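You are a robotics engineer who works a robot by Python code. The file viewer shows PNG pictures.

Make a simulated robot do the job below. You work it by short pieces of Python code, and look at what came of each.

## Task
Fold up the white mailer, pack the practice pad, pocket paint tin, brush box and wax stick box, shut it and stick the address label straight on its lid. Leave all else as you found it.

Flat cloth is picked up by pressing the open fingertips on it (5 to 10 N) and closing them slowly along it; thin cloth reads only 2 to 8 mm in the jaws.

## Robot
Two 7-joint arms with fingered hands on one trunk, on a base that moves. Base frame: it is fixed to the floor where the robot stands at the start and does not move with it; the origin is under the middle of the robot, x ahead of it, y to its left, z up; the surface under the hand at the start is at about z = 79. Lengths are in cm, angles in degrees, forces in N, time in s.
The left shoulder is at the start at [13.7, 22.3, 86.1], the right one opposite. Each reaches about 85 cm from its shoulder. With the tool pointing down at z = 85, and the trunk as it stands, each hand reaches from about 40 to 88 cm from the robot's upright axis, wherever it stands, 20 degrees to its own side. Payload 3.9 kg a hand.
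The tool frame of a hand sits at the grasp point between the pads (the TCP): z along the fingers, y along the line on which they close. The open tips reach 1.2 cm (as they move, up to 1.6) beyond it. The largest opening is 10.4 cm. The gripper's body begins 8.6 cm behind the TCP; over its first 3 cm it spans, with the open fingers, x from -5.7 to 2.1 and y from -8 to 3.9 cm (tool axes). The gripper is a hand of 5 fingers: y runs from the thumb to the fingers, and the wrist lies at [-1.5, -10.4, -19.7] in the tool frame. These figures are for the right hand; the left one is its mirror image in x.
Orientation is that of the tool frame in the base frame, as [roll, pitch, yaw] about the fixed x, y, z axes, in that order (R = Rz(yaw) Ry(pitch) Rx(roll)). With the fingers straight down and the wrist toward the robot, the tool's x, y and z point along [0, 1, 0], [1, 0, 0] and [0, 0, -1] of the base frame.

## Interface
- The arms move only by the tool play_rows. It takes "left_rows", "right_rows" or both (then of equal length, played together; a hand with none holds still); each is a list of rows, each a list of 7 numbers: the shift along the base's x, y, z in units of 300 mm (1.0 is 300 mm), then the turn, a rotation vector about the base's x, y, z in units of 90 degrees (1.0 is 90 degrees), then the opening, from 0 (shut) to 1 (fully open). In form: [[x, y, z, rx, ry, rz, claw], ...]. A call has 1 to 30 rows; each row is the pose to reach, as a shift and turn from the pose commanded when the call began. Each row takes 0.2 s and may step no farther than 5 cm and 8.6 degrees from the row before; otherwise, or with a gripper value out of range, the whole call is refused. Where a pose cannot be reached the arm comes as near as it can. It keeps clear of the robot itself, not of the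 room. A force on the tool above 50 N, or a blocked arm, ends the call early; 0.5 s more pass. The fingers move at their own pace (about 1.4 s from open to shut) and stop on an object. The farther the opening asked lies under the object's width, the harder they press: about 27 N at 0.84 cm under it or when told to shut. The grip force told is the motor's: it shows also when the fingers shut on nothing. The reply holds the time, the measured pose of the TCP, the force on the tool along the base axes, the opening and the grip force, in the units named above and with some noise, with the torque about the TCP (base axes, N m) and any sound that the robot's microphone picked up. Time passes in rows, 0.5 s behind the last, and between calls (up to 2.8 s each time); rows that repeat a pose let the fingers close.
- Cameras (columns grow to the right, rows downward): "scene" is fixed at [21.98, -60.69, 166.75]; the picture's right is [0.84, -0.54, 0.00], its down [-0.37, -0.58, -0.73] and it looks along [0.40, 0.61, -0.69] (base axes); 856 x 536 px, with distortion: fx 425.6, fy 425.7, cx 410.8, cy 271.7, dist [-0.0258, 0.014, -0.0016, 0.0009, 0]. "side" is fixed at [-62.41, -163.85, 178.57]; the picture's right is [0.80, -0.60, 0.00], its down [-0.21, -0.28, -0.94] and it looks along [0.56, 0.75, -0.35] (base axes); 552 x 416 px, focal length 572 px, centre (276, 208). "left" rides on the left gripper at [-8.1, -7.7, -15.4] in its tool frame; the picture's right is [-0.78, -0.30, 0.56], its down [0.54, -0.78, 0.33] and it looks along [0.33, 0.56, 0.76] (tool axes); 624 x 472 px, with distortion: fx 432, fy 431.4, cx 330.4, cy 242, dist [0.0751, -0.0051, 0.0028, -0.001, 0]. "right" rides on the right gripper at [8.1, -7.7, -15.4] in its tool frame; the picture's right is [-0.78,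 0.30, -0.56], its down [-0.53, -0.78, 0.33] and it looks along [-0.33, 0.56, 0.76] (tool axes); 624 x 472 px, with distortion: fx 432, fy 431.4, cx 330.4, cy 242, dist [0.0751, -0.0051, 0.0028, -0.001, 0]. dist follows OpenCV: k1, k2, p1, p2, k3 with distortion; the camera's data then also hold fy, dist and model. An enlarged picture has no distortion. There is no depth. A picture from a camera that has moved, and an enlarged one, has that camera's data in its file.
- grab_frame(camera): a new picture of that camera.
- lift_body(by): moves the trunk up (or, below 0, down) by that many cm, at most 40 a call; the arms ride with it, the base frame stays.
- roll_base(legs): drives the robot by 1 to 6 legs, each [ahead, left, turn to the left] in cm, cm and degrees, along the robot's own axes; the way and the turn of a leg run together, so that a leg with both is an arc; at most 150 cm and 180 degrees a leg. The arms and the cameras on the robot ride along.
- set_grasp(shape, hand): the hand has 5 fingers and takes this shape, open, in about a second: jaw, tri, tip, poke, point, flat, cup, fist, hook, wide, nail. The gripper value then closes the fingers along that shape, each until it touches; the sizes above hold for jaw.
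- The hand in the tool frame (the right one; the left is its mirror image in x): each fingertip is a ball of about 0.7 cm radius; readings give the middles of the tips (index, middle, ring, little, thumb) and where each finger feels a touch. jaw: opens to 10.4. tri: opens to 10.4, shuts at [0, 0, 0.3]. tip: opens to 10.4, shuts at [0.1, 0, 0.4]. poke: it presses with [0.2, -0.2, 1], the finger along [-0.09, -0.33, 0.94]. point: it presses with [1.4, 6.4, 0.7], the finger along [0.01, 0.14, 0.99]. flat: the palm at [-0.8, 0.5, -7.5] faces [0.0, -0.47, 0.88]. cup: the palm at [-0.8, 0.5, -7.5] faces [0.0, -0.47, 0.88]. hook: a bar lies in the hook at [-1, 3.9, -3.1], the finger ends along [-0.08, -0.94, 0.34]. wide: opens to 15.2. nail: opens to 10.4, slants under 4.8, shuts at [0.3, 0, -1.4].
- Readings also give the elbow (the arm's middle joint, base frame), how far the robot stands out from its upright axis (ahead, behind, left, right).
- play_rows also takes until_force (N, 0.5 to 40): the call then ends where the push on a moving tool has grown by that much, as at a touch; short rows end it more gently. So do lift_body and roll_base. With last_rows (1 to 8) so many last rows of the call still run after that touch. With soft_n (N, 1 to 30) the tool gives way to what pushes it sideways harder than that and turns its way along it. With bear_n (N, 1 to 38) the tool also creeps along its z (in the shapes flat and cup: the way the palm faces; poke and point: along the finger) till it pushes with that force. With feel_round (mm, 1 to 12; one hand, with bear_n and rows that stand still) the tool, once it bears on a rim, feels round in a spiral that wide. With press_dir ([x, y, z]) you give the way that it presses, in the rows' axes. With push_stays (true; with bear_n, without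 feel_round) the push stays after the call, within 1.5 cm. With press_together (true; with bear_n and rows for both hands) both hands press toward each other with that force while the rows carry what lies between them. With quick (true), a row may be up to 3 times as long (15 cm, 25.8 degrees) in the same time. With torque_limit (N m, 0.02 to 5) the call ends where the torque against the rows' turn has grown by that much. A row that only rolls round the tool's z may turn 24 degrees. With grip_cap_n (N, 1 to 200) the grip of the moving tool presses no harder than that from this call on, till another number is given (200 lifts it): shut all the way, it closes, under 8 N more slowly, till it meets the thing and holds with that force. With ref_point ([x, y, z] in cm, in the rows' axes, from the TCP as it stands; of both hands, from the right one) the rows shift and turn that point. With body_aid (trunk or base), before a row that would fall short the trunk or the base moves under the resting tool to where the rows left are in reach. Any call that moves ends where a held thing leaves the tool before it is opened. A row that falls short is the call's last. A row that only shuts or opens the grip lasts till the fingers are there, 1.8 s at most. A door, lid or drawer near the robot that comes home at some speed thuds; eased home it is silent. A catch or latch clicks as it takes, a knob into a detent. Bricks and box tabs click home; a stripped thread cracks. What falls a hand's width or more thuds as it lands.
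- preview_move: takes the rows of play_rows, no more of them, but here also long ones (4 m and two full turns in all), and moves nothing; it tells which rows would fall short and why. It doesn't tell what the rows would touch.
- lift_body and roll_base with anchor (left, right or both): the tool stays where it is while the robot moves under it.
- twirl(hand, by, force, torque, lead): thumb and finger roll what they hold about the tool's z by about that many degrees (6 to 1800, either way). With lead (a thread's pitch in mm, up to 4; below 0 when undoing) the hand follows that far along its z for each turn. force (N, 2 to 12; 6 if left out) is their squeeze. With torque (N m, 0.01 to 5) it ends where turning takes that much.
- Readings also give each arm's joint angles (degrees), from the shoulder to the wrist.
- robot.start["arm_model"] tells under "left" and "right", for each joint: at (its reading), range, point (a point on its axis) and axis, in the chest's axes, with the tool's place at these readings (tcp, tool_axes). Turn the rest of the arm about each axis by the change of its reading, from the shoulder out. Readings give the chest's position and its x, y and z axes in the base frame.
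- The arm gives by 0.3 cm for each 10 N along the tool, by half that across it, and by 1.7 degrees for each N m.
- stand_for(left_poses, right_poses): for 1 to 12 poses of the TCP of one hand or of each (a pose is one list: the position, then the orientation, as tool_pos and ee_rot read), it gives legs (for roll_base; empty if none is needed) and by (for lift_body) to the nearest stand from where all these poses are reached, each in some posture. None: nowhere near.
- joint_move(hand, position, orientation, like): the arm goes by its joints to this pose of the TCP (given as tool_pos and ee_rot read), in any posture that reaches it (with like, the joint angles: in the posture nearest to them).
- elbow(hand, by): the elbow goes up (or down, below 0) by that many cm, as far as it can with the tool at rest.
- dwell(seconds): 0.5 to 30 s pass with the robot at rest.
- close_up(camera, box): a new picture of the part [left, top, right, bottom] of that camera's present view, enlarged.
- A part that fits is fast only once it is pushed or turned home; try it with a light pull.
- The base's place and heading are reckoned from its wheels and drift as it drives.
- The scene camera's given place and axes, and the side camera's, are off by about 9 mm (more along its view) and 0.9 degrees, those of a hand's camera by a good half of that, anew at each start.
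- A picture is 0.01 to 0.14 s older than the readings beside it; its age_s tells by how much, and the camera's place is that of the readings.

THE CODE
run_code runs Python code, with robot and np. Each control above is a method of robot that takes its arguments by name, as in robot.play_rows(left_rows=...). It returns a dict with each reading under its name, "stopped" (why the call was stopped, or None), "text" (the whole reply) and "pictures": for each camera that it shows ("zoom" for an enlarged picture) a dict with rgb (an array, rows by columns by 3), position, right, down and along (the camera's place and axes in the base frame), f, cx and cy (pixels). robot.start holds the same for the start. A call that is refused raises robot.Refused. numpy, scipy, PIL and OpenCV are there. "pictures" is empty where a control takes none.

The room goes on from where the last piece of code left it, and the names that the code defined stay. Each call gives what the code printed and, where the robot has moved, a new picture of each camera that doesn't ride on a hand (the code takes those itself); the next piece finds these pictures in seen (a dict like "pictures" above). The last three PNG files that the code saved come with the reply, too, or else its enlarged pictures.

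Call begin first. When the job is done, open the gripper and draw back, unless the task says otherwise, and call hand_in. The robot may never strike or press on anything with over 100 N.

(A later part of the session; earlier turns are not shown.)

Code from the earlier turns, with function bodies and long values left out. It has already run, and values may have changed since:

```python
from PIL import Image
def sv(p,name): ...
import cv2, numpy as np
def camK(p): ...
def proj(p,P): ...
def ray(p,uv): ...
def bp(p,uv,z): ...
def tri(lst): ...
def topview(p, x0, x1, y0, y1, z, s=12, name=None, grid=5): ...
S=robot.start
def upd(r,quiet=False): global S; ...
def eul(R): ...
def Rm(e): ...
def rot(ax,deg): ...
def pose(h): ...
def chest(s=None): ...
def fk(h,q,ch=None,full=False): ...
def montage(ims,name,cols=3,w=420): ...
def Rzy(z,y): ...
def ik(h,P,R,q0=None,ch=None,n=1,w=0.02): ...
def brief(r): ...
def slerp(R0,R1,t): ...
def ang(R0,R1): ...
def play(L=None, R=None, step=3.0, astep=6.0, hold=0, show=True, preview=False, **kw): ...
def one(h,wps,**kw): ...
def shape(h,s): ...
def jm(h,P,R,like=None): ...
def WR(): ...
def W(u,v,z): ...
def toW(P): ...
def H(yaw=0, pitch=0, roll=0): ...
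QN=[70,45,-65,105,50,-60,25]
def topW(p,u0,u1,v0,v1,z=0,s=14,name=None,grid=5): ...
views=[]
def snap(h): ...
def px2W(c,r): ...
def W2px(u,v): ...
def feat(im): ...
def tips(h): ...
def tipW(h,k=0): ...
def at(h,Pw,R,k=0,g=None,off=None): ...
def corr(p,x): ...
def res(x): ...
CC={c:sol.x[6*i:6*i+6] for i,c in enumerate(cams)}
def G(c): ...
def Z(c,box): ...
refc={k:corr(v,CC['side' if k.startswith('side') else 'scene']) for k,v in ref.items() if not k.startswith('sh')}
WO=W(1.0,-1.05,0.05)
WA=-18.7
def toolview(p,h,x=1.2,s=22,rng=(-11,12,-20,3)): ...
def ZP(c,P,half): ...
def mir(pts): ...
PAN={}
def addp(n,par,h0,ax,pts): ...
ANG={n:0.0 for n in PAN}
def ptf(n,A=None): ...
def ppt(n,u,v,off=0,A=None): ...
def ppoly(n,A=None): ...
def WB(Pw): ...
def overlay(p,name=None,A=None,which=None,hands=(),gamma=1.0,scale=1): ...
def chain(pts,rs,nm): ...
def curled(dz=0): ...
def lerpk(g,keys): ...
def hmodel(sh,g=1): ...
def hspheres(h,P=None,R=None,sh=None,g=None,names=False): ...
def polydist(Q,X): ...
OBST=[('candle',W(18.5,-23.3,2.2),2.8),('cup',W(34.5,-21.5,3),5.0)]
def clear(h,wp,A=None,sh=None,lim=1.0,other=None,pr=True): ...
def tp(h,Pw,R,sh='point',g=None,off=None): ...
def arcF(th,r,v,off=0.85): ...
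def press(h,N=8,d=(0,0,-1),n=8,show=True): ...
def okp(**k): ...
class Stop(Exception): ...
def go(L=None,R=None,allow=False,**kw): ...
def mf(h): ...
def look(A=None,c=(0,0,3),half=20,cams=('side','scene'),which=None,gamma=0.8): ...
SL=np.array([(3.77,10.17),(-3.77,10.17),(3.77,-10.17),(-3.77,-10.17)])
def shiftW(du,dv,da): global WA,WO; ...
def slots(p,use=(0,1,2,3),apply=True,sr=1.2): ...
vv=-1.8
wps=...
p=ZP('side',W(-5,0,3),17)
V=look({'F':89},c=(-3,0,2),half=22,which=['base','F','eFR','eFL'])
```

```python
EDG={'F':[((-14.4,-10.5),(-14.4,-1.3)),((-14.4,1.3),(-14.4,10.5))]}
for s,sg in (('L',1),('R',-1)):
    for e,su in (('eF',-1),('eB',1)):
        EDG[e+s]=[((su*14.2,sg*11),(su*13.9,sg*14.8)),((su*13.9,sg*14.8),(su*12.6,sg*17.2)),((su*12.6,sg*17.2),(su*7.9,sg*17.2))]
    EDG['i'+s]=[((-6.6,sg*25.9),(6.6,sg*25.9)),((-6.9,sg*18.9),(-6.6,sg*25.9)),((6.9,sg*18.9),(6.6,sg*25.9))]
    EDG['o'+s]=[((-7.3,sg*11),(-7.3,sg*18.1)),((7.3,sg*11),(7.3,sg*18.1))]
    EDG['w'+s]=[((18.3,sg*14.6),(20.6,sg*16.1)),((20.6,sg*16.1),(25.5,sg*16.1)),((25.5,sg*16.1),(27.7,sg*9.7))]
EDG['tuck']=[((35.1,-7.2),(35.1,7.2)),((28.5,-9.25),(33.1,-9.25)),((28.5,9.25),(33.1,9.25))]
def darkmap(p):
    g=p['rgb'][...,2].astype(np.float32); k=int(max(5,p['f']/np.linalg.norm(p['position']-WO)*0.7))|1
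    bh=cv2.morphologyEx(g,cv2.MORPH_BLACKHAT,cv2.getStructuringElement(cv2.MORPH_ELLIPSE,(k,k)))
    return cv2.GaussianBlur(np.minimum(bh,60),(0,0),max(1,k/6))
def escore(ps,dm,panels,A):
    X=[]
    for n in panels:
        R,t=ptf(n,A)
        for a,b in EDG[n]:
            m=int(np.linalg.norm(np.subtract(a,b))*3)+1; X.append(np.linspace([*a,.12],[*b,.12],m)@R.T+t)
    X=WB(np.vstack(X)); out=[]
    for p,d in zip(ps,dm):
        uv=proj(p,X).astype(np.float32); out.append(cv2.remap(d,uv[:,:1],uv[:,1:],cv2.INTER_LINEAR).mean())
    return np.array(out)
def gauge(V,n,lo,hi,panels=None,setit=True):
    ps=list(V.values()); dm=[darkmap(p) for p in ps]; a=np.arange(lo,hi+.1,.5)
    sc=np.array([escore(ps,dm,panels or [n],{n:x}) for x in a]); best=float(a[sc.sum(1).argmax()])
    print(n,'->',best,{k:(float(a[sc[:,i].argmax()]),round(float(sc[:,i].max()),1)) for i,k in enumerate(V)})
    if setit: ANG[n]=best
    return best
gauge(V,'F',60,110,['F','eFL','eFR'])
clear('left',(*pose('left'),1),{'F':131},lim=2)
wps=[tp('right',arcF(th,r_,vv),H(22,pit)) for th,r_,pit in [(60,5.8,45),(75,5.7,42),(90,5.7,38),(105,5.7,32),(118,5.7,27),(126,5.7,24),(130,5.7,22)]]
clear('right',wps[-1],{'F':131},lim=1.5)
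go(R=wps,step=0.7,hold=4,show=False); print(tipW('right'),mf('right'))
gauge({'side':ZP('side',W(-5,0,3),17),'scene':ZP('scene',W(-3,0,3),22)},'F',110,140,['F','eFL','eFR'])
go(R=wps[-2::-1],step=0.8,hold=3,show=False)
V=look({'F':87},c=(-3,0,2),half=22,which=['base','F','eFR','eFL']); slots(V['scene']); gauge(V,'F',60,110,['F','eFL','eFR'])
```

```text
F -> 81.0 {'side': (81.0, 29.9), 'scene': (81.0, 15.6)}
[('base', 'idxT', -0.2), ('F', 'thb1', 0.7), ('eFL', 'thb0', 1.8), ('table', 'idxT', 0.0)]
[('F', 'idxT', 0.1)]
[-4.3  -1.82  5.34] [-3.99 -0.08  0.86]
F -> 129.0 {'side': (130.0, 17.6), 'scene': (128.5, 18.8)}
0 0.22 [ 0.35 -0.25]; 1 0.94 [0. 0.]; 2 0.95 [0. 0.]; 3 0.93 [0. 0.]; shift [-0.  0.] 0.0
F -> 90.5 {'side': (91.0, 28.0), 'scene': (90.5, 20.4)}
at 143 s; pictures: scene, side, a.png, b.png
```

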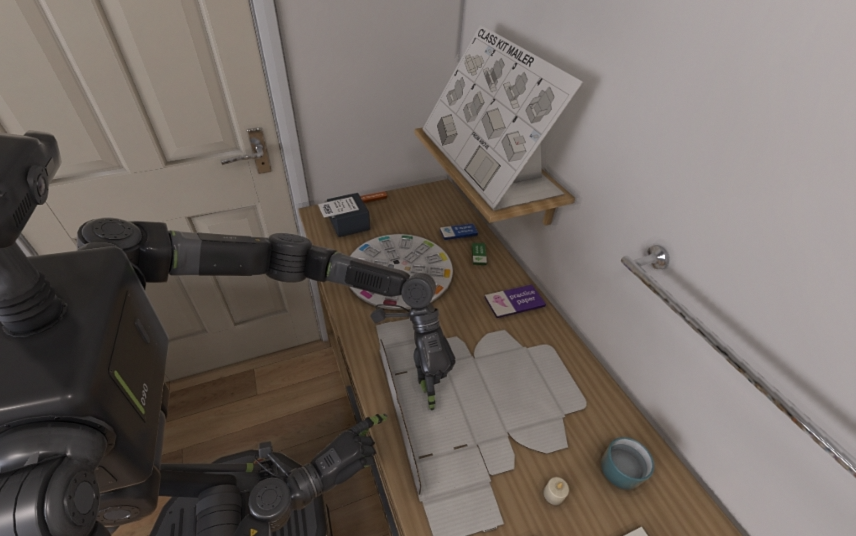

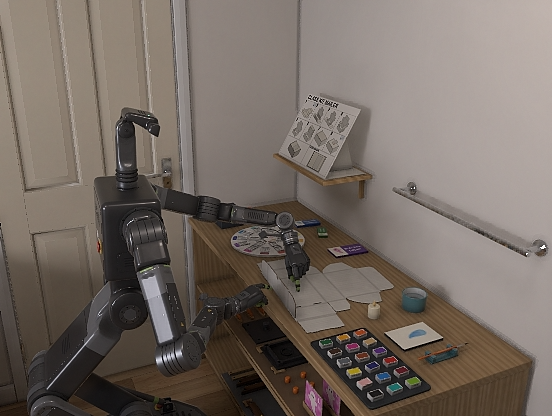

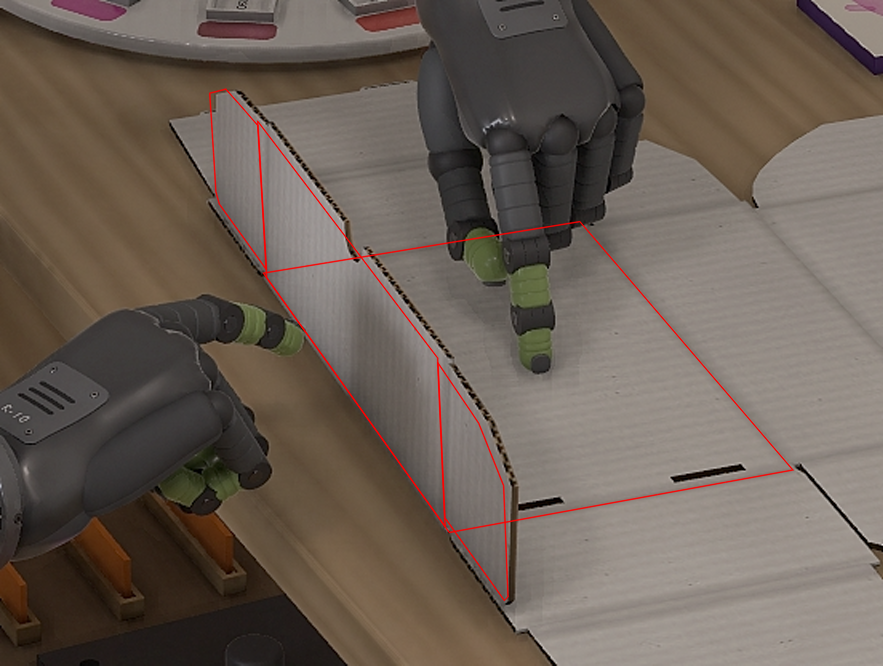

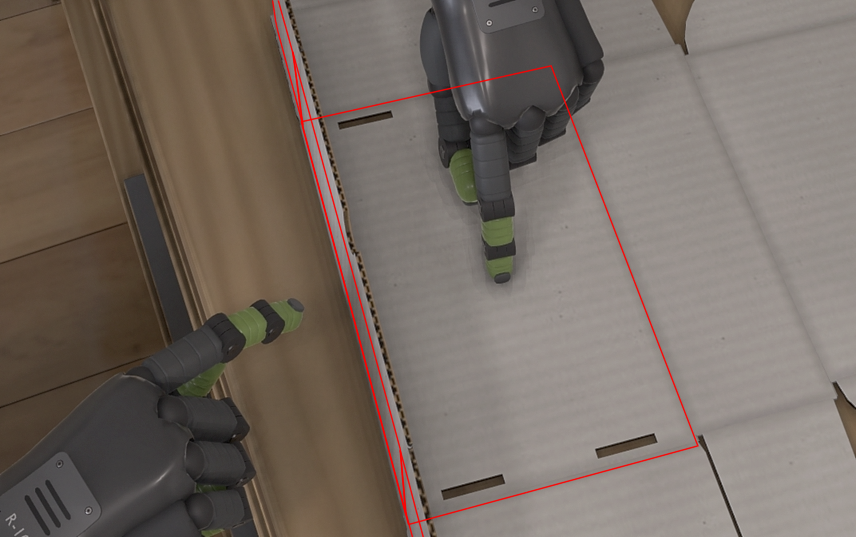

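```python
go(L=tp('left',(1,6,14),H(-65,5)),R=tp('right',(-11,-8,13),H(40,25)),show=False)
go(R=tp('right',(1,-8,14),H(65,5)))
r=upd(robot.lift_body(by=-11,anchor='both')); brief(r); print(r['chest position'],r['chest axes'],r['trunk travel left (down, up)'])
for h in ('left','right'): print(toW(fk(h,S[h+'_joint angles'],full=True)[2][1]))
a=topW(corr(views[3],CC['right']),-22,42,-45,5,z=0,s=11); b=topW(refc['scene'],-22,42,-20,65,z=0,s=11); c=topW(refc['side'],-22,42,-60,20,z=0,s=11)
Image.fromarray(np.hstack([b,a])).save('a.png'); Image.fromarray(c).save('b.png')
```

```text
t=147.4 stopped=None
 L pos[55.7, -12.31, 91.31] rot[177.5, -0.2, 7.3] F[-0.2, -0.2, 0.0] w=0.01 gf=0.1 q[72, 33, -66, 82, 87, -63, -25]
 R pos[47.62, -37.71, 92.58] rot[174.6, -0.2, 137.2] F[-1.1, -0.1, 1.1] w=9.59 gf=0.0 q[84, 50, -84, 86, 108, -52, -36]
 right joints allow a turn about the tool's z of: [200.0, -130.0]
t=149.8 stopped=None
 L pos[55.72, -12.26, 91.53] rot[177.5, -0.2, 7.3] F[0.6, -0.1, 0.2] w=0.01 gf=0.0 q[89, 36, -60, 92, 90, -75, -14]
 R pos[47.62, -37.66, 92.59] rot[174.5, -0.2, 137.2] F[-0.6, -0.5, 0.1] w=9.59 gf=0.0 q[102, 54, -78, 95, 108, -63, -24]
[2.4, -5.76, 104.7] [[0.945, -0.2709, -0.183], [0.2756, 0.9613, 0.0005], [0.1758, -0.0509, 0.9831]] [-16.3, 22.8]
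[-50.09  24.87  24.98]
[-48.7  -19.72  24.91]
at 150 s; pictures: scene, side, a.png, b.png
```

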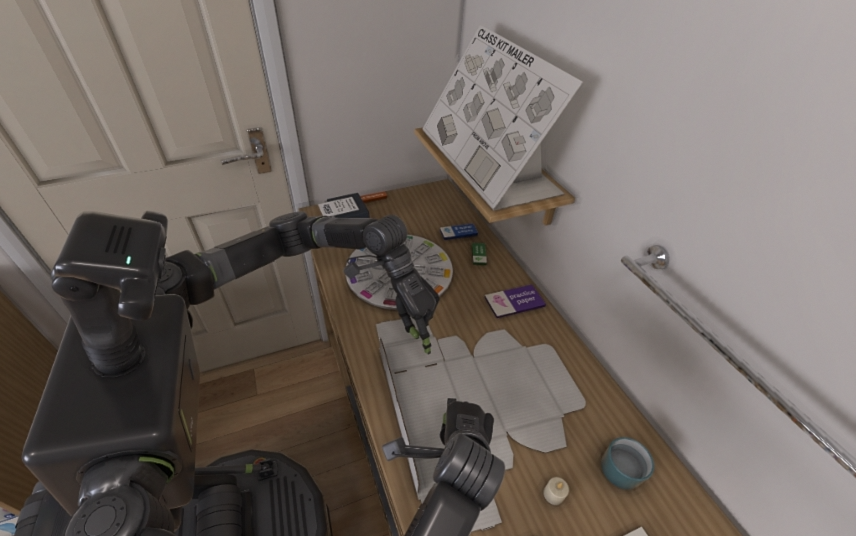

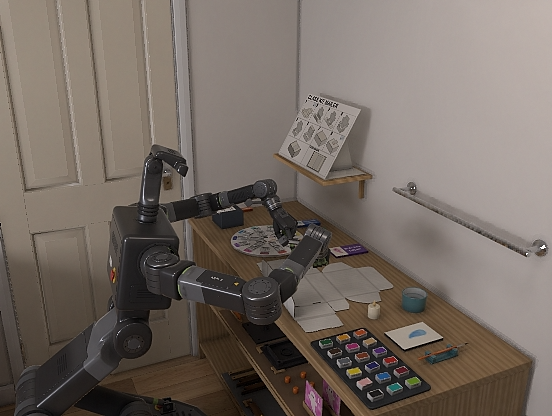

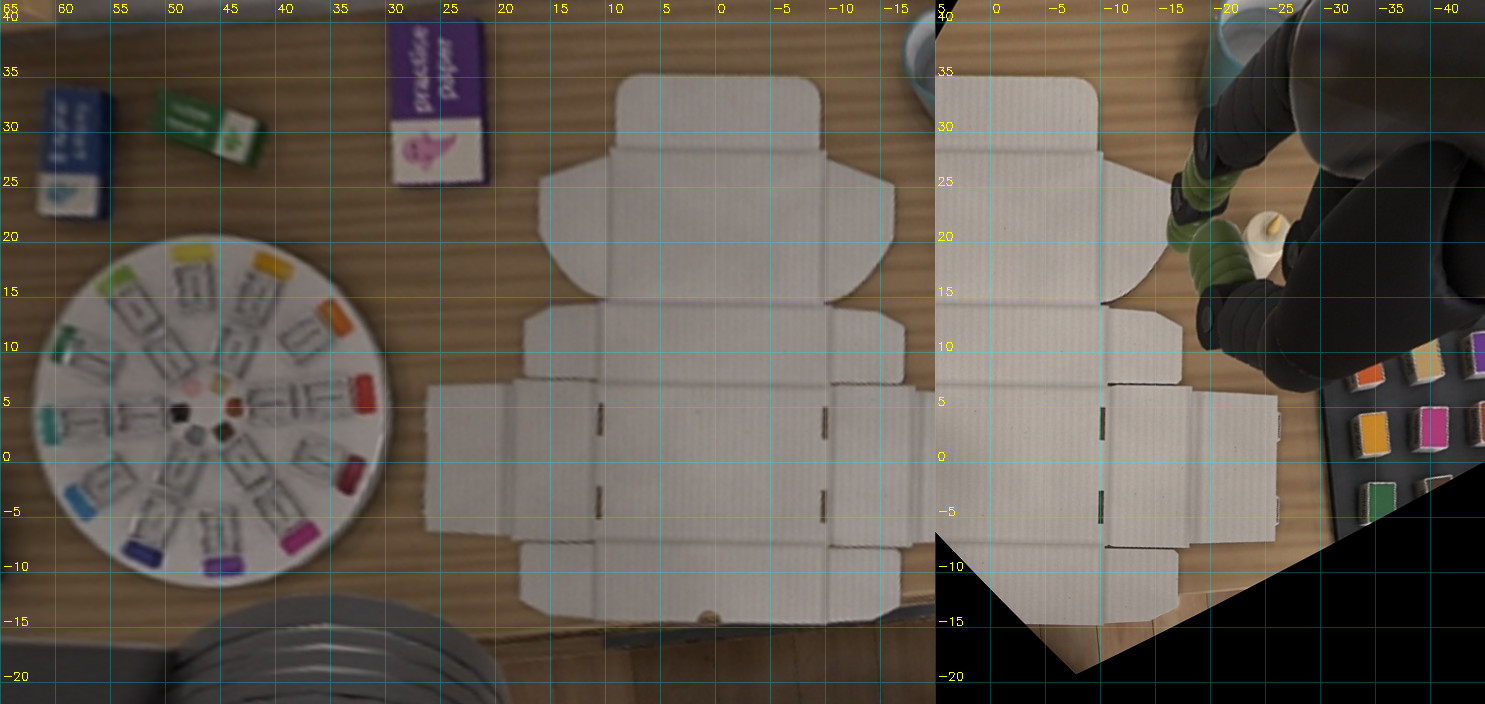

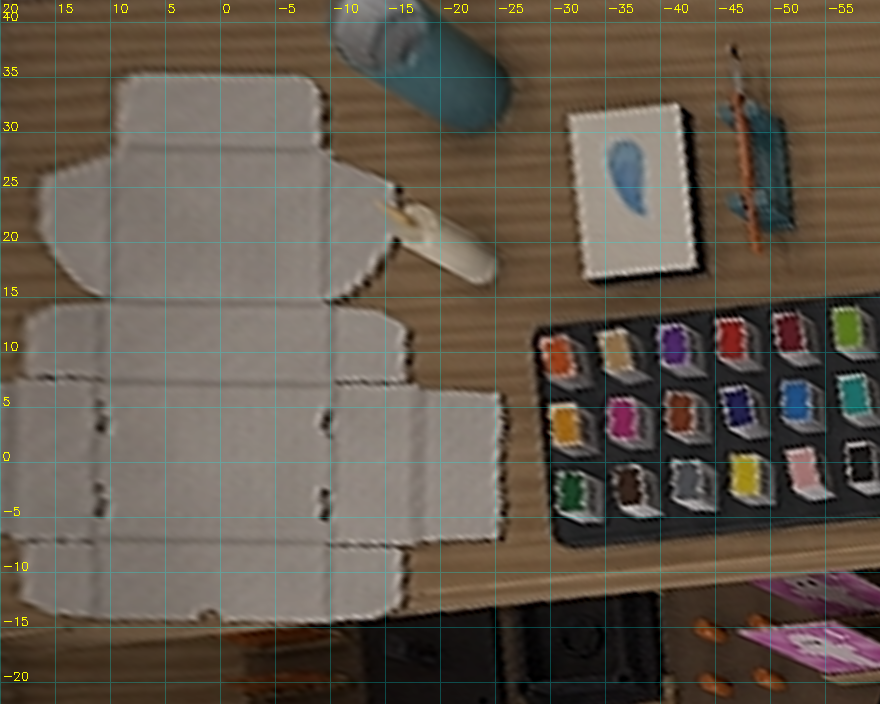

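```python
EDGE=[W(-12.2,-20,0),W(-16.8,20,0)]
OBST+= [('tray',W(u,v,-1),3.3) for u in (-3,3,9) for v in (-33,-38,-43,-48)]
Lw=tp('left',(2.5,6.5,1.2),H(-62,3)); Rw=tp('right',(2.5,-6.5,1.2),H(62,3))
clear('left',Lw,other=Rw,lim=1.5); clear('right',Rw,other=Lw,lim=1.5)
go(L=[tp('left',(2.5,6.5,8),H(-62,3)),Lw],R=[tp('right',(2.5,-6.5,8),H(62,3)),Rw],step=2,show=False)
play(L=(None,None,None),R=(None,None,None),hold=7,bear_n=6,press_dir=[0,0,-1]); print(tipW('left'),tipW('right'))
def carry(h,du,dv,da,dz=0,piv=(0,0,0)):
    P,R=pose(h); Rz=rot([0,0,1],da+1e-9); c=W(*piv)
    return (c+Rz@(P-c)+WR()@np.array([du,dv,dz]),Rz@R,None)
go(L=carry('left',-9.6,0,6.5),R=carry('right',-9.6,0,6.5),step=0.5,hold=2,bear_n=6,press_dir=[0,0,-1])
shiftW(-9.6,0,6.5); print(tipW('left'),tipW('right'))
go(L=carry('left',0,3,0,9),R=carry('right',0,-3,0,9),show=False) if False else None
V=look(c=(5,0,2),half=28)
```

```text
[('base', 'idxT', 0.3), ('table', 'idxT', 0.5)]
[('base', 'idxT', 0.3), ('table', 'idxT', 0.5)]
t=154.1 stopped=None
 L pos[56.83, -12.55, 79.3] rot[176.3, 0.5, 10.2] F[0.2, 0.3, 5.6] w=0.01 gf=0.1 q[76, 36, -62, 91, 82, -63, -18]
 R pos[49.17, -36.73, 79.37] rot[176.2, 0.4, 134.3] F[-2.4, -0.5, 6.1] w=0.01 gf=0.0 q[90, 52, -85, 94, 98, -49, -24]
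 left_mean force: [0.19, 1.05, 3.76] | left_touch: [[-1.49, 6.38, 0.45], -, -, -, -] | right_mean force: [-0.7, -1.19, 3.86] | right_touch: [[1.4, 6.35, 0.48], -, -, -, -] | left joints allow a turn about the tool's z of: [140.0, -190.0] | right joints allow a turn about the tool's z of: [180.0, -150.0]
[2.5  6.58 0.71] [ 2.6  -6.47  0.78]
t=159.7 stopped=None
 L pos[46.5, -9.24, 79.35] rot[175.9, 0.4, 16.6] F[2.7, -0.2, 6.0] w=9.6 gf=0.1 q[69, 48, -62, 120, 68, -62, 8]
 R pos[41.56, -34.12, 79.34] rot[176.5, 0.5, 140.4] F[1.8, -1.1, 6.1] w=0.01 gf=0.2 q[88, 60, -84, 111, 96, -49, -21]
 left_mean force: [2.81, -0.49, 6.4] | left_touch: [[-1.47, 6.3, 0.52], -, -, -, [-2.25, -2.08, -4.71]] | right_mean force: [1.39, -1.59, 6.09] | right_touch: [[1.43, 6.3, 0.48], -, -, -, -] | left joints allow a turn about the tool's z of: [190.0, -140.0] | right joints allow a turn about the tool's z of: [160.0, -170.0]
[2.68 6.55 0.8 ] [ 2.77 -6.51  0.71]
at 160 s; pictures: scene, side, a.png, b.png
```

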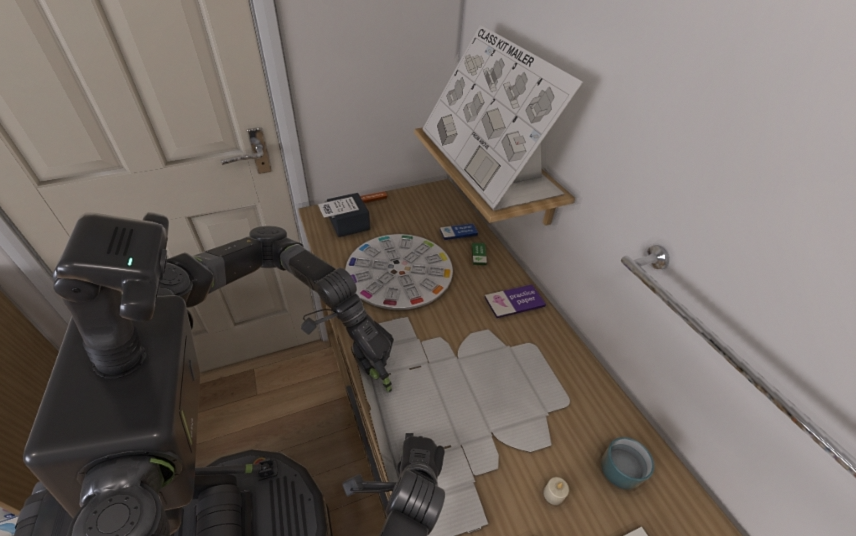

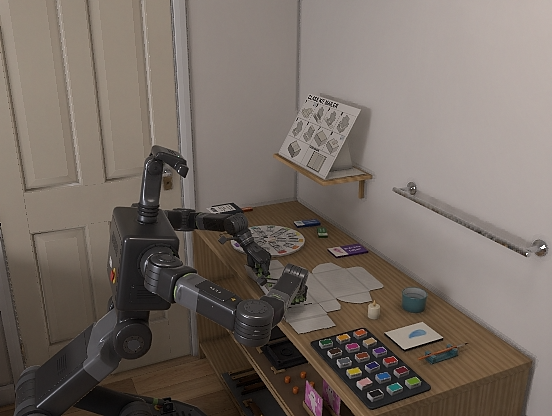

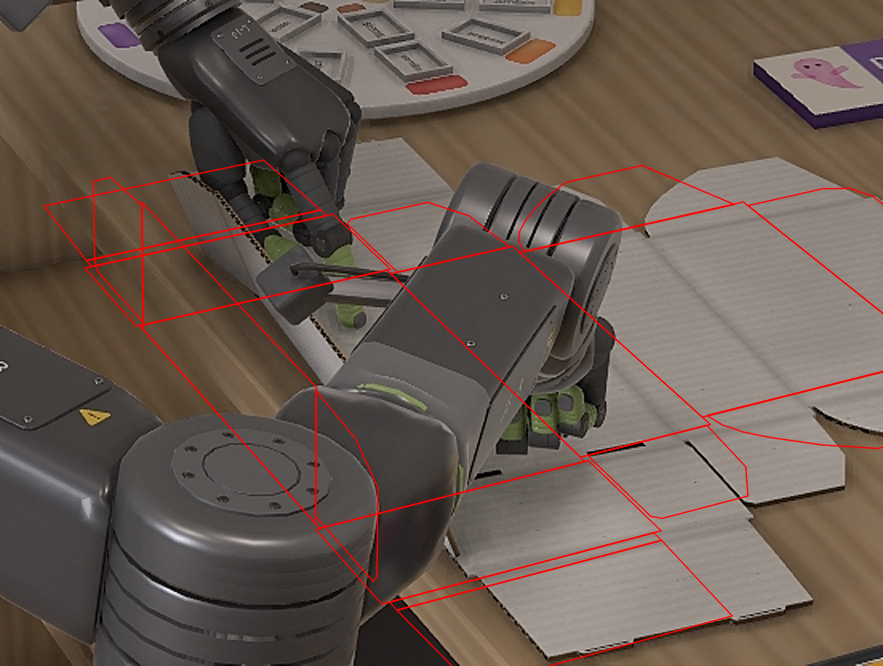

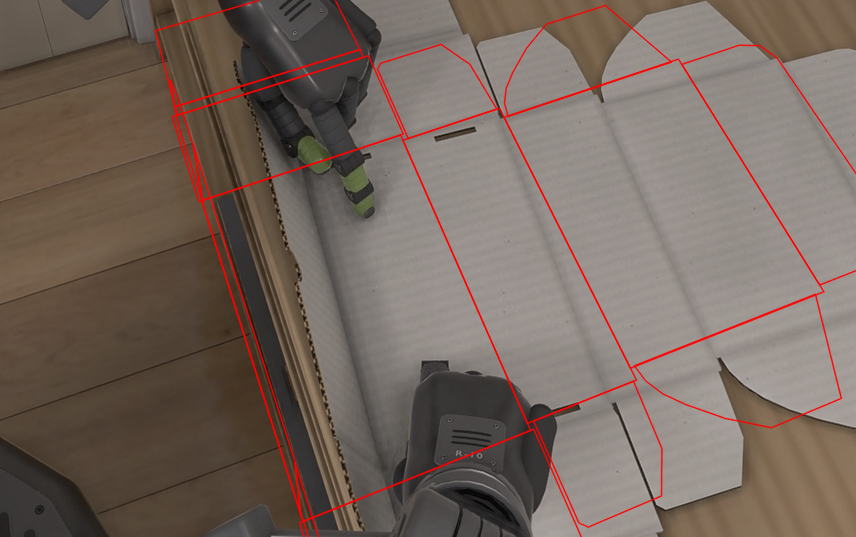

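```python
go(L=[carry('left',0,0,0,1),carry('left',5,0,0,2),carry('left',6,4,0,13)],R=[carry('right',0,0,0,1),carry('right',5,0,0,2),carry('right',6,-4,0,13)],step=1.5,show=False)
go(R=tp('right',(-2,-18,18),H(40,20)),show=False)
shiftW(6.4,0,-4)
p=ZP('scene',W(0,0,2),26); slots(p,sr=2.5); slots(p)
V=look(c=(0,0,2),half=24); gauge(V,'F',60,110,['F','eFL','eFR']); print(WO,WA)
```

```text
0 0.96 [-0.65 -0.15]; 1 0.93 [-0.65 -0.1 ]; 2 0.96 [-0.7  -0.15]; 3 0.86 [-0.7 -0.1]; shift [-0.68 -0.12] -0.17
0 0.96 [0. 0.]; 1 0.94 [0. 0.]; 2 0.96 [0. 0.]; 3 0.87 [0. 0.]; shift [0. 0.] 0.0
F -> 79.0 {'side': (79.5, 21.0), 'scene': (79.0, 17.2)}
[ 48.64 -22.68  79.05] -15.45211366157716
at 165 s; pictures: scene, side, a.png, b.png
```

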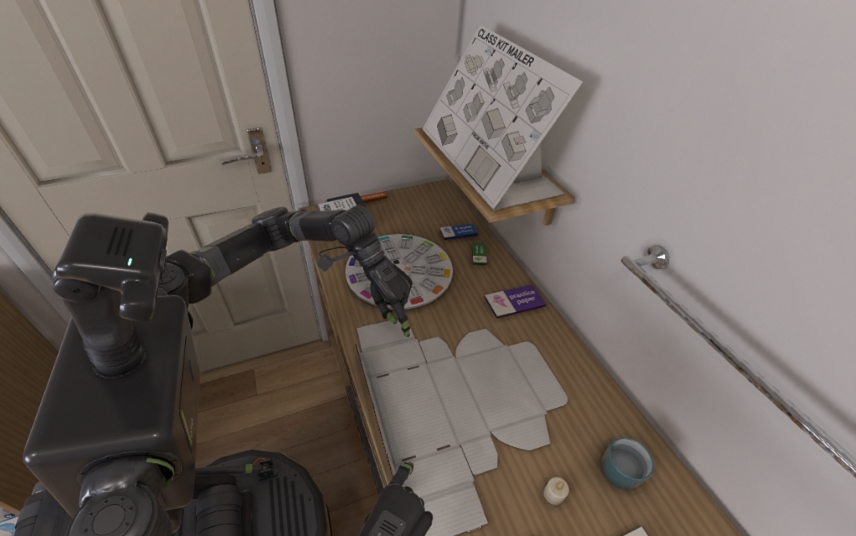

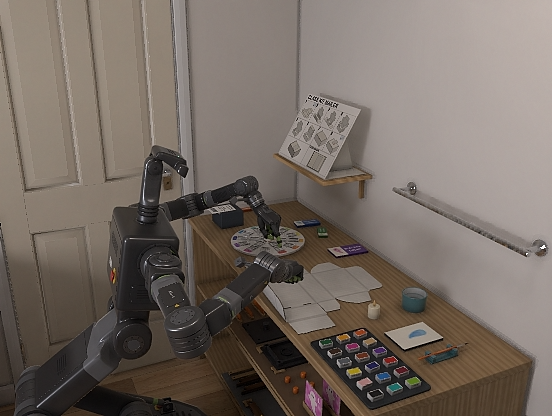

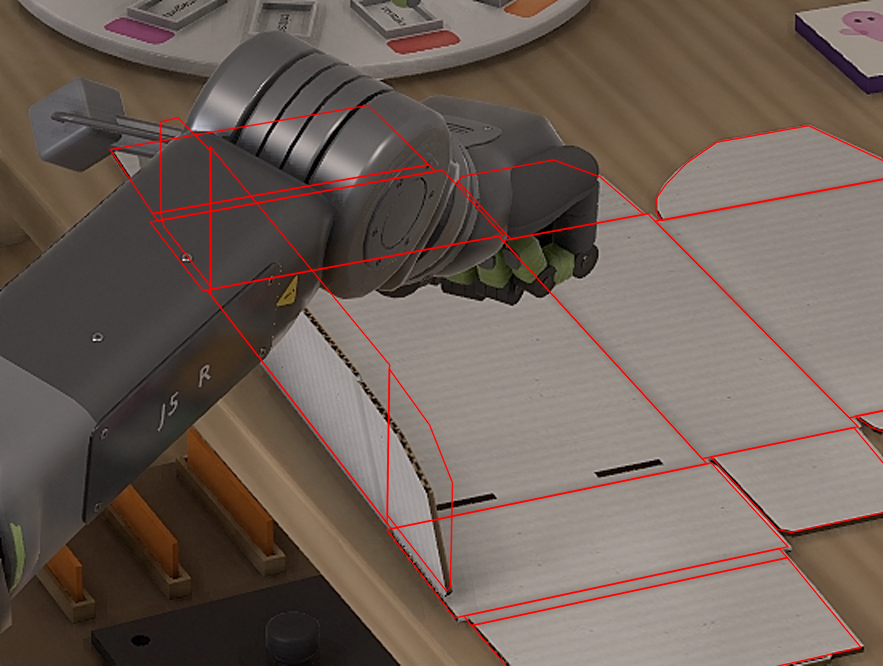

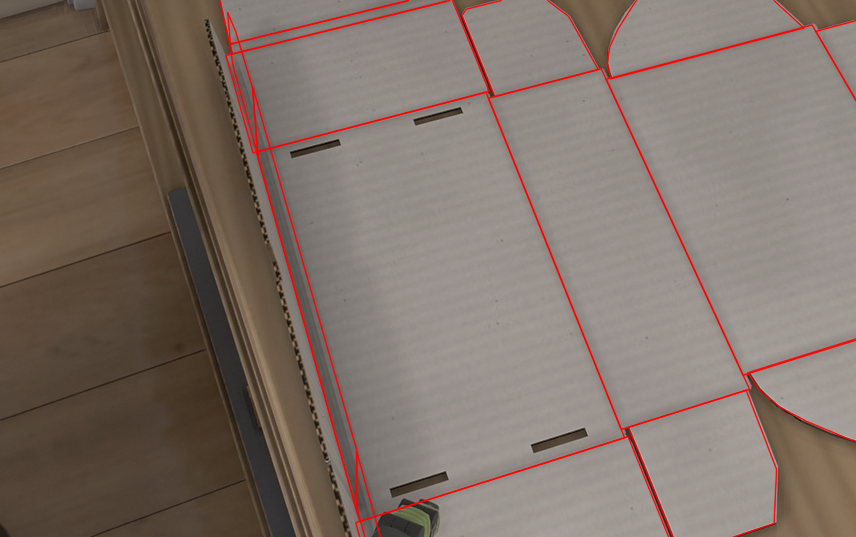

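```python
print([toW(e) for e in EDGE])
Pg=ppt('F',-7.1-5.0,0); print(Pg)
for h,v in (('right',4),('left',-4)):
    for du in (0,-5.7):
        print(h,du,ik(h,W(Pg[0]+du,v,Pg[2]),H(0,11),q0=QN))
```

```text
[array([ -9.12, -20.22,   0.  ]), array([-12.09,  19.94,   0.  ])]
[-8.05  0.    5.03]
right 0 [(array([ 114.65,   15.01, -106.6 ,  127.46,   48.86,  -91.38,  116.36]), np.float64(16.5378705918083), array([ 28.  , -43.21, 110.83]))]
right -5.7 [(array([ 120.77,    8.68, -109.32,  135.71,   54.32,  -94.26,  129.92]), np.float64(8.289273371540304), array([ 28.56, -39.68, 114.23]))]
left 0 [(array([ 115.06,    1.34, -105.3 ,  115.66,   53.43,  -91.95,  118.83]), np.float64(23.05194539936167), array([ 42.36,   4.78, 111.35]))]
left -5.7 [(array([ 120.2 ,   -4.21, -106.27,  122.85,   59.22,  -94.7 ,  130.39]), np.float64(18.78801957736232), array([ 40.48,   2.03, 114.05]))]
at 165 s; pictures: none, as the robot has not moved
```

```python
def RW(z,y): return WR()@Rzy(z,y)
Rg=WR()@rot([0,1,0],-11)@rot([1,0,0],35)@Rzy([0,0,-1],[1,0,0])
Pg=ppt('F',-7.1-5.6,0); Pg[1]=-2.5
for du in (0,-5.7): print(ik('right',W(Pg[0]+du,Pg[1],Pg[2]),Rg,q0=QN))
up=-Rg[:,2]
clear('right',(W(*Pg),Rg,0.35),sh='jaw',lim=2); clear('right',(W(*Pg),Rg,0.0),sh='jaw',lim=2)
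shape('right','jaw')
go(L=tp('left',(6,18,16),H(-65,10)),show=False)
go(R=[(W(*Pg)+up*12,Rg,0.4),(W(*Pg)+up*6,Rg,0.4)],show=False)
go(R=(W(*Pg),Rg,0.4),step=1,until_force=3)
V=look(c=(-5,0,4),half=18,cams=('side','scene','right'),which=['base','F'])
```

```text
[(array([ 55.68,  50.86, -55.36, 140.37,  29.4 , -65.95,  88.49]), np.float64(3.634592497938513), array([  8.76, -56.11,  88.84]))]
[]
[('F', 'lit0', 1.5), ('eFR', 'lit0', 1.6)]
[('F', 'midT', -0.3), ('eFR', 'lit0', 0.8)]
PREVIEW: right hand would fall short: row 9, 10 (row 9: joint 4 at its end (1 is at the shoulder); short by 0.8 cm and 3.0 degrees; another posture of the arm reaches the last pose; with body_aid the robot looks for a place from which the rows are in reach)
right 
Traceback (most recent call last):
  File "code35", line 10, in <module>
    go(R=[(W(*Pg)+up*12,Rg,0.4),(W(*Pg)+up*6,Rg,0.4)],show=False)
    ~~^^^^^^^^^^^^^^^^^^^^^^^^^^^^^^^^^^^^^^^^^^^^^^^^^^^^^^^^^^^
  File "code23", line 10, in go
    if not okp(L=L,R=R): raise Stop('not in reach')
                         ^^^^^^^^^^^^^^^^^^^^^^^^^^
Stop: not in reach
at 167 s; pictures: scene, side
```

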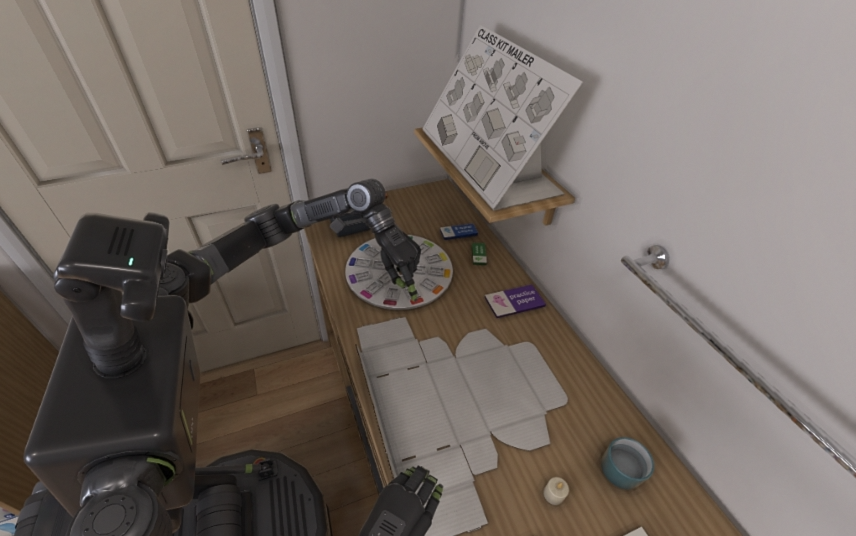

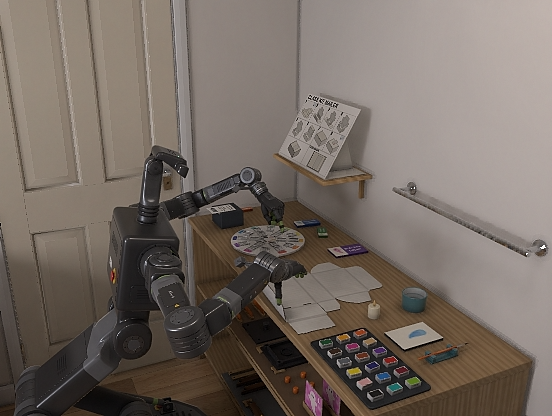

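```python
def chest_at(lift,xyh=None):
    x,y,hd=xyh or S['robot x, y, heading']
    L=[0,14,25,36]; a=np.interp(lift,L,[9.8,2.56,-1.35,-3]); z=np.interp(lift,L,[87.8,104.7,115.85,127]); t=np.interp(lift,L,[27.1,10.5,3.0,0])
    Rz=rot([0,0,1],hd+1e-9); return np.array([x,y,0])+Rz@[a,0,0]+[0,0,z],Rz@rot([0,1,0],t+1e-9)
def lift_now(): return -S['trunk travel left (down, up)'][0]-2.4
def trunk_to(l,anchor='both'):
    r=upd(robot.lift_body(by=float(l-lift_now()),anchor=anchor)); brief(r); print(r['chest position'],r['chest axes'][0],r['trunk travel left (down, up)'])
trunk_to(30)
Rg=WR()@rot([0,1,0],-11)@rot([1,0,0],20)@Rzy([0,0,-1],[1,0,0]); Pg[1]=3.5; up=-Rg[:,2]
for du in (0,-5.7): print(ik('right',W(Pg[0]+du,Pg[1],Pg[2]),Rg,q0=QN))
print(okp(R=[(W(*Pg)+up*9,Rg,0.4),(W(*Pg),Rg,0.4),(W(Pg[0]-6,Pg[1],Pg[2]),Rg,0.4)]))
```

```text
t=170.3 stopped=None
 L pos[59.59, -0.65, 93.71] rot[170.3, 0.4, 10.0] F[0.1, 0.2, 0.3] w=9.6 gf=0.0 q[60, 44, -54, 76, 98, -62, -47]
 R pos[32.81, -42.89, 94.98] rot[160.0, -0.1, 118.9] F[-0.2, 0.3, -0.1] w=10.38 gf=0.1 q[75, 84, -94, 117, 109, -19, -34]
[-2.42, -4.32, 120.69] [0.9611, -0.2756, -0.0196] [-32.4, 6.7]
[(array([ 27.37,  24.62, -56.92, 114.17,   1.34, -67.5 ,  70.73]), np.float64(29.829353767679606), array([  5.67, -42.51,  93.74]))]
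[(array([ 20.36,  26.11, -58.44, 123.29,  -5.43, -72.02,  72.45]), np.float64(20.71228327359212), array([  2.07, -42.27,  92.45]))]
True
at 170 s; pictures: scene, side
```

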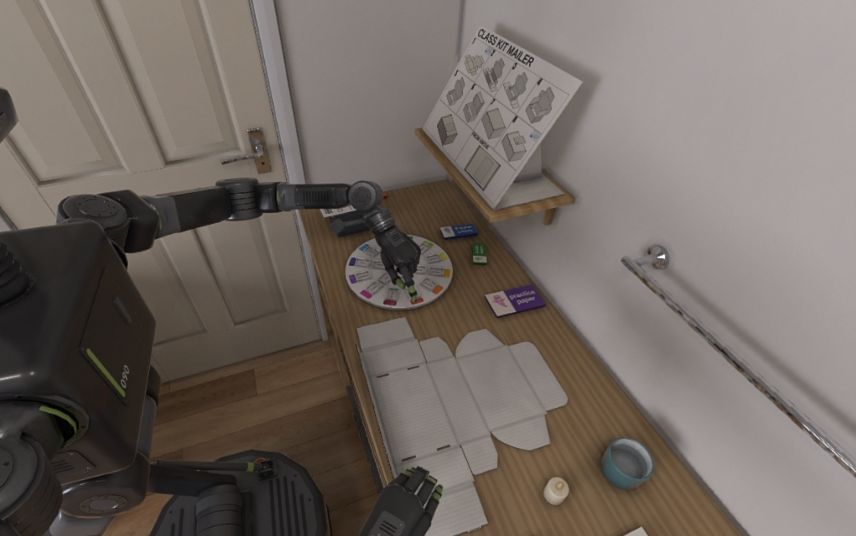

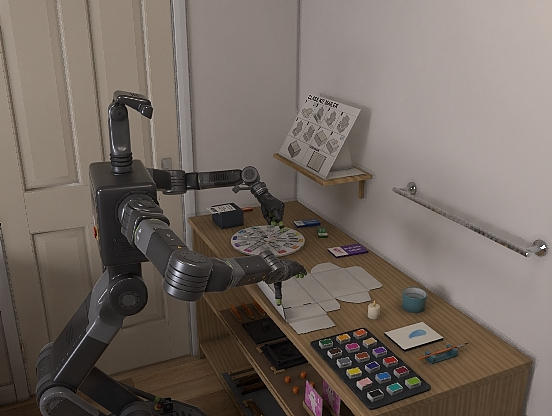

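```python
Pg=ppt('F',-7.1-5.0,0); Pg[1]=3.0
go(R=[(W(*Pg)+up*10,Rg,0.4),(W(*Pg)+up*6,Rg,0.4)],show=False)
r=go(R=(W(*Pg),Rg,0.4),step=1,until_force=3,show=False); assert not r['stopped']
go(R=(None,None,0.0),hold=3,grip_cap_n=8)
go(R=carry('right',-5.8,0.3,4.2),step=0.6,hold=2); shiftW(-5.8,0.3,4.2)
go(R=(None,None,0.4),hold=2,show=False)
P,R=pose('right'); go(R=(P-R[:,2]*9,R),show=False)
go(R=tp('right',(-3,-16,22),H(35,20)),show=False)
p=ZP('scene',W(0,0,2),26); slots(p,sr=2.5); slots(p)
V=look(c=(0,0,2),half=24); gauge(V,'F',60,110,['F','eFL','eFR']); print(WO,WA,[toW(e) for e in EDGE])
```

```text
t=178.6 stopped=None
 L pos[59.6, -0.5, 93.85] rot[170.2, 0.3, 9.9] F[-0.2, 0.3, 0.0] w=9.6 gf=0.1 q[60, 44, -54, 76, 98, -62, -47]
 R pos[41.74, -17.67, 84.16] rot[168.1, -19.5, 78.6] F[1.0, -0.7, 2.0] w=0.04 gf=8.0 q[46, 33, -81, 114, 3, -65, 93]
 left_mean force: [0.07, 0.18, 0.25] | right_mean force: [-0.05, 0.13, 0.41] | right_touch: [[0.57, -0.07, 0.34], [-1.03, -0.1, 0.33], [-2.65, -0.17, -0.01], [-4.25, -0.2, -1.18], [0.08, -0.42, 0.29]] | right joints allow a turn about the tool's z of: [100.0, -350.0]
t=181.2 stopped=None
 L pos[59.6, -0.54, 93.84] rot[170.2, 0.3, 9.9] F[0.3, 0.7, -0.2] w=9.6 gf=0.0 q[60, 44, -54, 76, 98, -62, -47]
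 R pos[35.87, -16.38, 84.15] rot[168.0, -19.6, 82.6] F[0.5, 0.4, 0.2] w=0.04 gf=7.9 q[42, 37, -84, 124, -2, -67, 94]
 left_mean force: [0.06, 0.18, -0.1] | right_mean force: [0.15, -0.02, 0.09] | right_touch: [[0.66, -0.1, 0.53], [-1.06, -0.05, 0.31], [-2.69, -0.17, 0.17], -, [0.04, -0.45, 0.34]] | right joints allow a turn about the tool's z of: [90.0, -340.0]
0 0.92 [ 0.25 -0.6 ]; 1 0.89 [ 0.25 -0.25]; 2 0.64 [-0.3 -0.6]; 3 0.41 [ 2.5 -1. ]; shift [-0.22 -0.41] -2.66
0 0.96 [0. 0.]; 1 0.93 [0. 0.]; 2 0.66 [0.25 0.  ]; 3 0.17 [1.2 0.4]; shift [0. 0.] 0.0
F -> 79.0 {'side': (79.0, 24.4), 'scene': (79.0, 15.2)}
[ 42.83 -21.21  79.05] -13.90982428428437 [array([ -3.67, -20.  ,   0.  ]), array([-5.56, 20.22,  0.  ])]
at 187 s; pictures: scene, side, a.png, b.png
```

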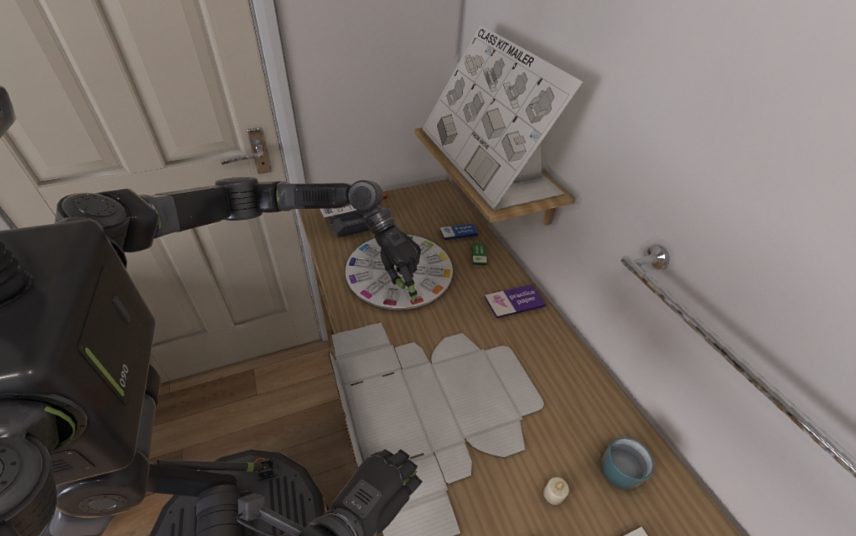

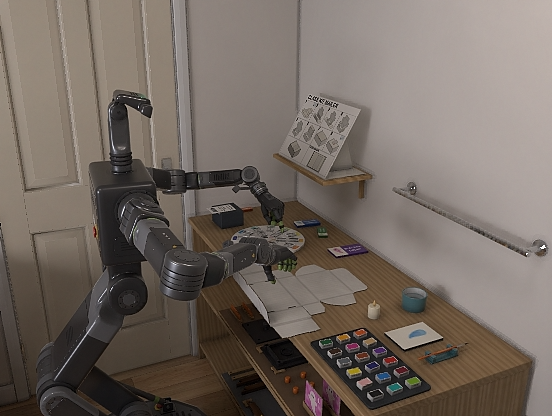

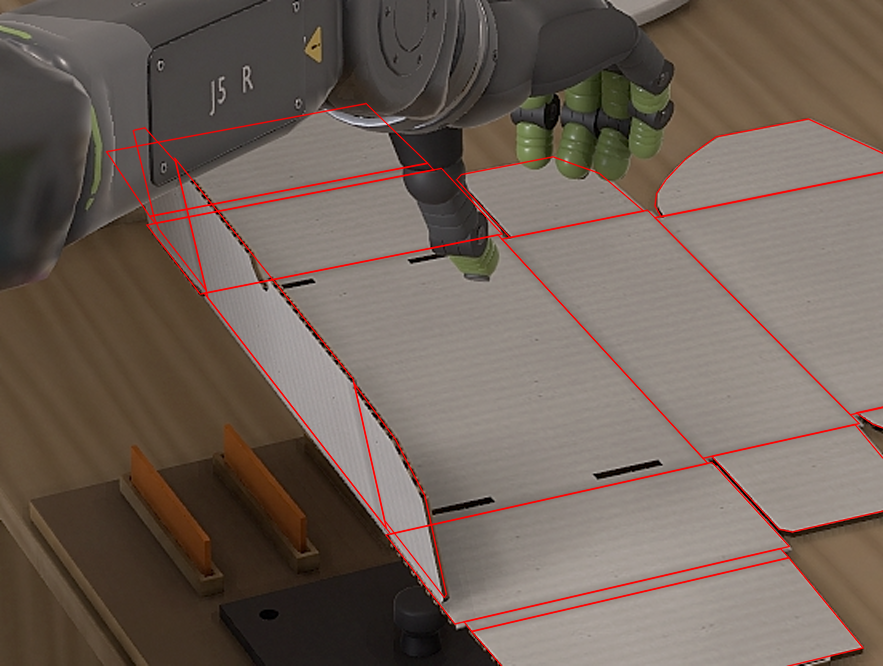

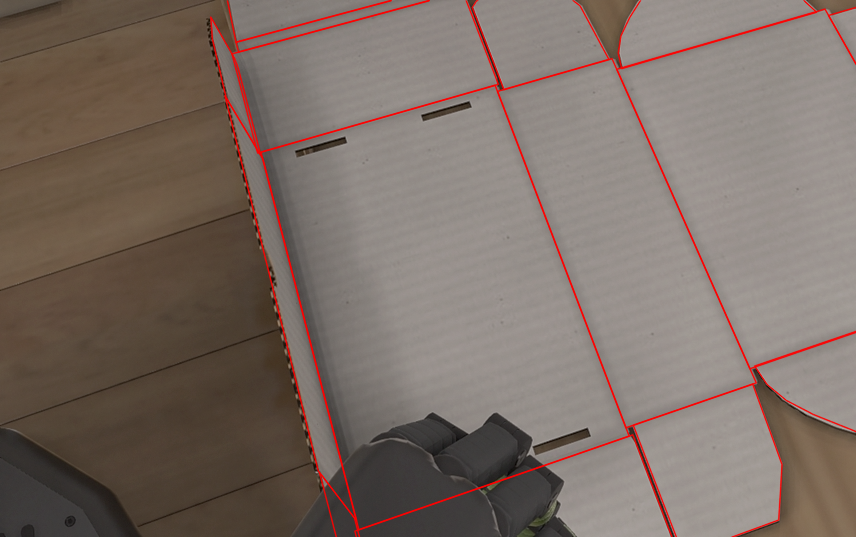

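```python
def ptf(n,A=None):
    A={**ANG,**(A or {})}; p=PAN[n]
    if p['par'] is None:
        if A.get('root'):
            q=PAN[A['root']]; Ri=rot(q['ax'],-A[A['root']]-1e-9); return Ri,q['h0']-Ri@q['h0']
        return np.eye(3),np.zeros(3)
    R,t=ptf(p['par'],A); Ri=rot(p['ax'],A[n]+1e-9); return R@Ri,t+R@(p['h0']-Ri@p['h0'])
def ikm(h,wp,lift=None,q0=None):
    s=ik(h,wp[0],wp[1],q0=q0 if q0 is not None else S[h+'_joint angles'],ch=None if lift is None else chest_at(lift))
    return (s[0][0].round().astype(int).tolist(),round(float(s[0][1]))) if s else None
for yaw,pit,rl in [(-85,18,-10),(-90,18,-15),(-95,18,0),(-80,18,-20)]:
    Lh=tp('left',(11.3,3,0.85),H(yaw,pit,rl)); print(yaw,pit,rl,toW(Lh[0]+Lh[1]@[1.5,-10.4,-19.7]))
    for al in (65,78): clear('left',Lh,{'B':al,'root':'B'},lim=1.5)
    print([ikm('left',Lh,l) for l in (14,20,25)])
def qB(al,r,v,off=0.85): return ppt('base',7.1-r,v,-off,{'B':al,'root':'B'})
for al,r_,Rq in [(0,13.3,H(35,48)),(10,13.2,H(35,48)),(40,12.7,H(35,45)),(78,12.5,H(35,35))]:
    wp=tp('right',qB(al,r_,-2),Rq); clear('right',wp,{'B':al,'root':'B'},other=Lh); print([ikm('right',wp,l,q0=[0,46,-58,108,-90,-42,120]) for l in (14,20,25)])
```

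```text
-85 18 -10 [14.58 25.32 13.72]
[('B', 'idxT', -0.1), ('lid', 'lit1', 1.0), ('eBL', 'mid2', 0.7), ('wL', 'lit2', 0.9), ('sL', 'cam', 1.3), ('iL', 'cam', 0.4), ('table', 'idxT', 0.2)]
[('B', 'idxT', -0.1), ('lid', 'lit1', 1.0), ('eBL', 'mid2', 0.7), ('wL', 'lit2', 0.9), ('oL', 'cam', 0.5), ('sL', 'cam', -0.2), ('iL', 'cam', -2.5), ('table', 'idxT', 0.2)]
[([68, 26, -50, 69, 103, -72, -53], 43), ([62, 20, -48, 54, 101, -73, -64], 42), ([59, 11, -45, 34, 99, -74, -78], 32)]
-90 18 -15 [17.62 24.95 13.22]
[('B', 'idxT', -0.1), ('lid', 'lit1', 0.4), ('eBL', 'mid2', 0.5), ('wL', 'lit2', 0.4), ('table', 'idxT', 0.2)]
[('B', 'idxT', -0.1), ('lid', 'lit1', 0.4), ('eBL', 'mid2', 0.5), ('wL', 'lit2', 0.4), ('sL', 'cam', 1.5), ('iL', 'cam', 0.2), ('table', 'idxT', 0.2)]
[([73, 22, -53, 57, 109, -80, -58], 35), ([68, 13, -50, 37, 105, -81, -72], 34), None]
-95 18 0 [16.1  24.61 14.43]
[('B', 'idxT', -0.1), ('lid', 'mid2', 1.1), ('eBL', 'thb1', 1.0), ('wL', 'mid2', 1.1), ('iL', 'cam', 1.1), ('table', 'idxT', 0.2)]
[('B', 'idxT', -0.1), ('lid', 'mid2', 1.1), ('eBL', 'thb1', 1.0), ('wL', 'mid2', 1.1), ('sL', 'cam', 1.0), ('iL', 'cam', -1.5), ('table', 'idxT', 0.2)]
[([71, 24, -52, 64, 105, -75, -68], 40), ([65, 17, -50, 48, 103, -76, -80], 39), ([64, 6, -43, 22, 97, -78, -97], 20)]
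-80 18 -20 [14.75 25.9  12.62]
[('B', 'idxT', -0.1), ('lid', 'lit1', -0.1), ('eBL', 'ring2', 0.1), ('wL', 'lit2', -0.1), ('iL', 'cam', 1.2), ('table', 'lit2', 0.1)]
[('B', 'idxT', -0.1), ('lid', 'lit1', -0.1), ('eFL', 'cam', 1.3), ('eBL', 'ring2', 0.1), ('wL', 'lit2', -0.1), ('oL', 'cam', 0.4), ('sL', 'cam', -0.3), ('iL', 'cam', -1.8), ('table', 'lit2', 0.1)]
[([67, 26, -49, 67, 105, -73, -44], 42), ([61, 19, -47, 52, 103, -74, -56], 41), ([60, 10, -43, 29, 99, -76, -71], 27)]
[('base', 'lit1', -0.9), ('F', 'ring0', -0.9), ('eFR', 'lit0', -0.5), ('oR', 'lit0', -0.2), ('table', 'ring2', 0.6)]
[([-10, 48, -30, 133, -51, -12, 78], 11), ([8, 54, -58, 119, -88, -26, 121], 25), ([20, 52, -77, 107, -95, -36, 134], 37)]
[('base', 'ring1', -1.0), ('F', 'ring0', -0.7), ('eFR', 'lit0', -0.3), ('oR', 'lit0', -0.2), ('table', 'ring2', 0.5)]
[([-7, 51, -31, 137, -43, -16, 72], 7), ([-7, 48, -37, 124, -78, -12, 106], 20), ([15, 53, -70, 111, -92, -32, 129], 33)]
[('base', 'ring1', -0.7), ('F', 'ring0', -0.5), ('eFR', 'lit0', 0.1), ('oR', 'lit0', -0.0)]
[None, ([4, 53, -37, 133, -22, -20, 60], 11), ([-1, 46, -36, 122, -28, -11, 62], 22)]
[('base', 'lit2', -0.3), ('F', 'ring1', -0.2), ('eFR', 'lit1', 0.6), ('oR', 'lit1', 0.7)]
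[([52, 61, -51, 140, 25, -44, 48], 4), ([37, 56, -49, 131, 18, -36, 44], 13), ([26, 50, -47, 123, 16, -29, 37], 21)]
at 187 s; pictures: none, as the robot has not moved
```

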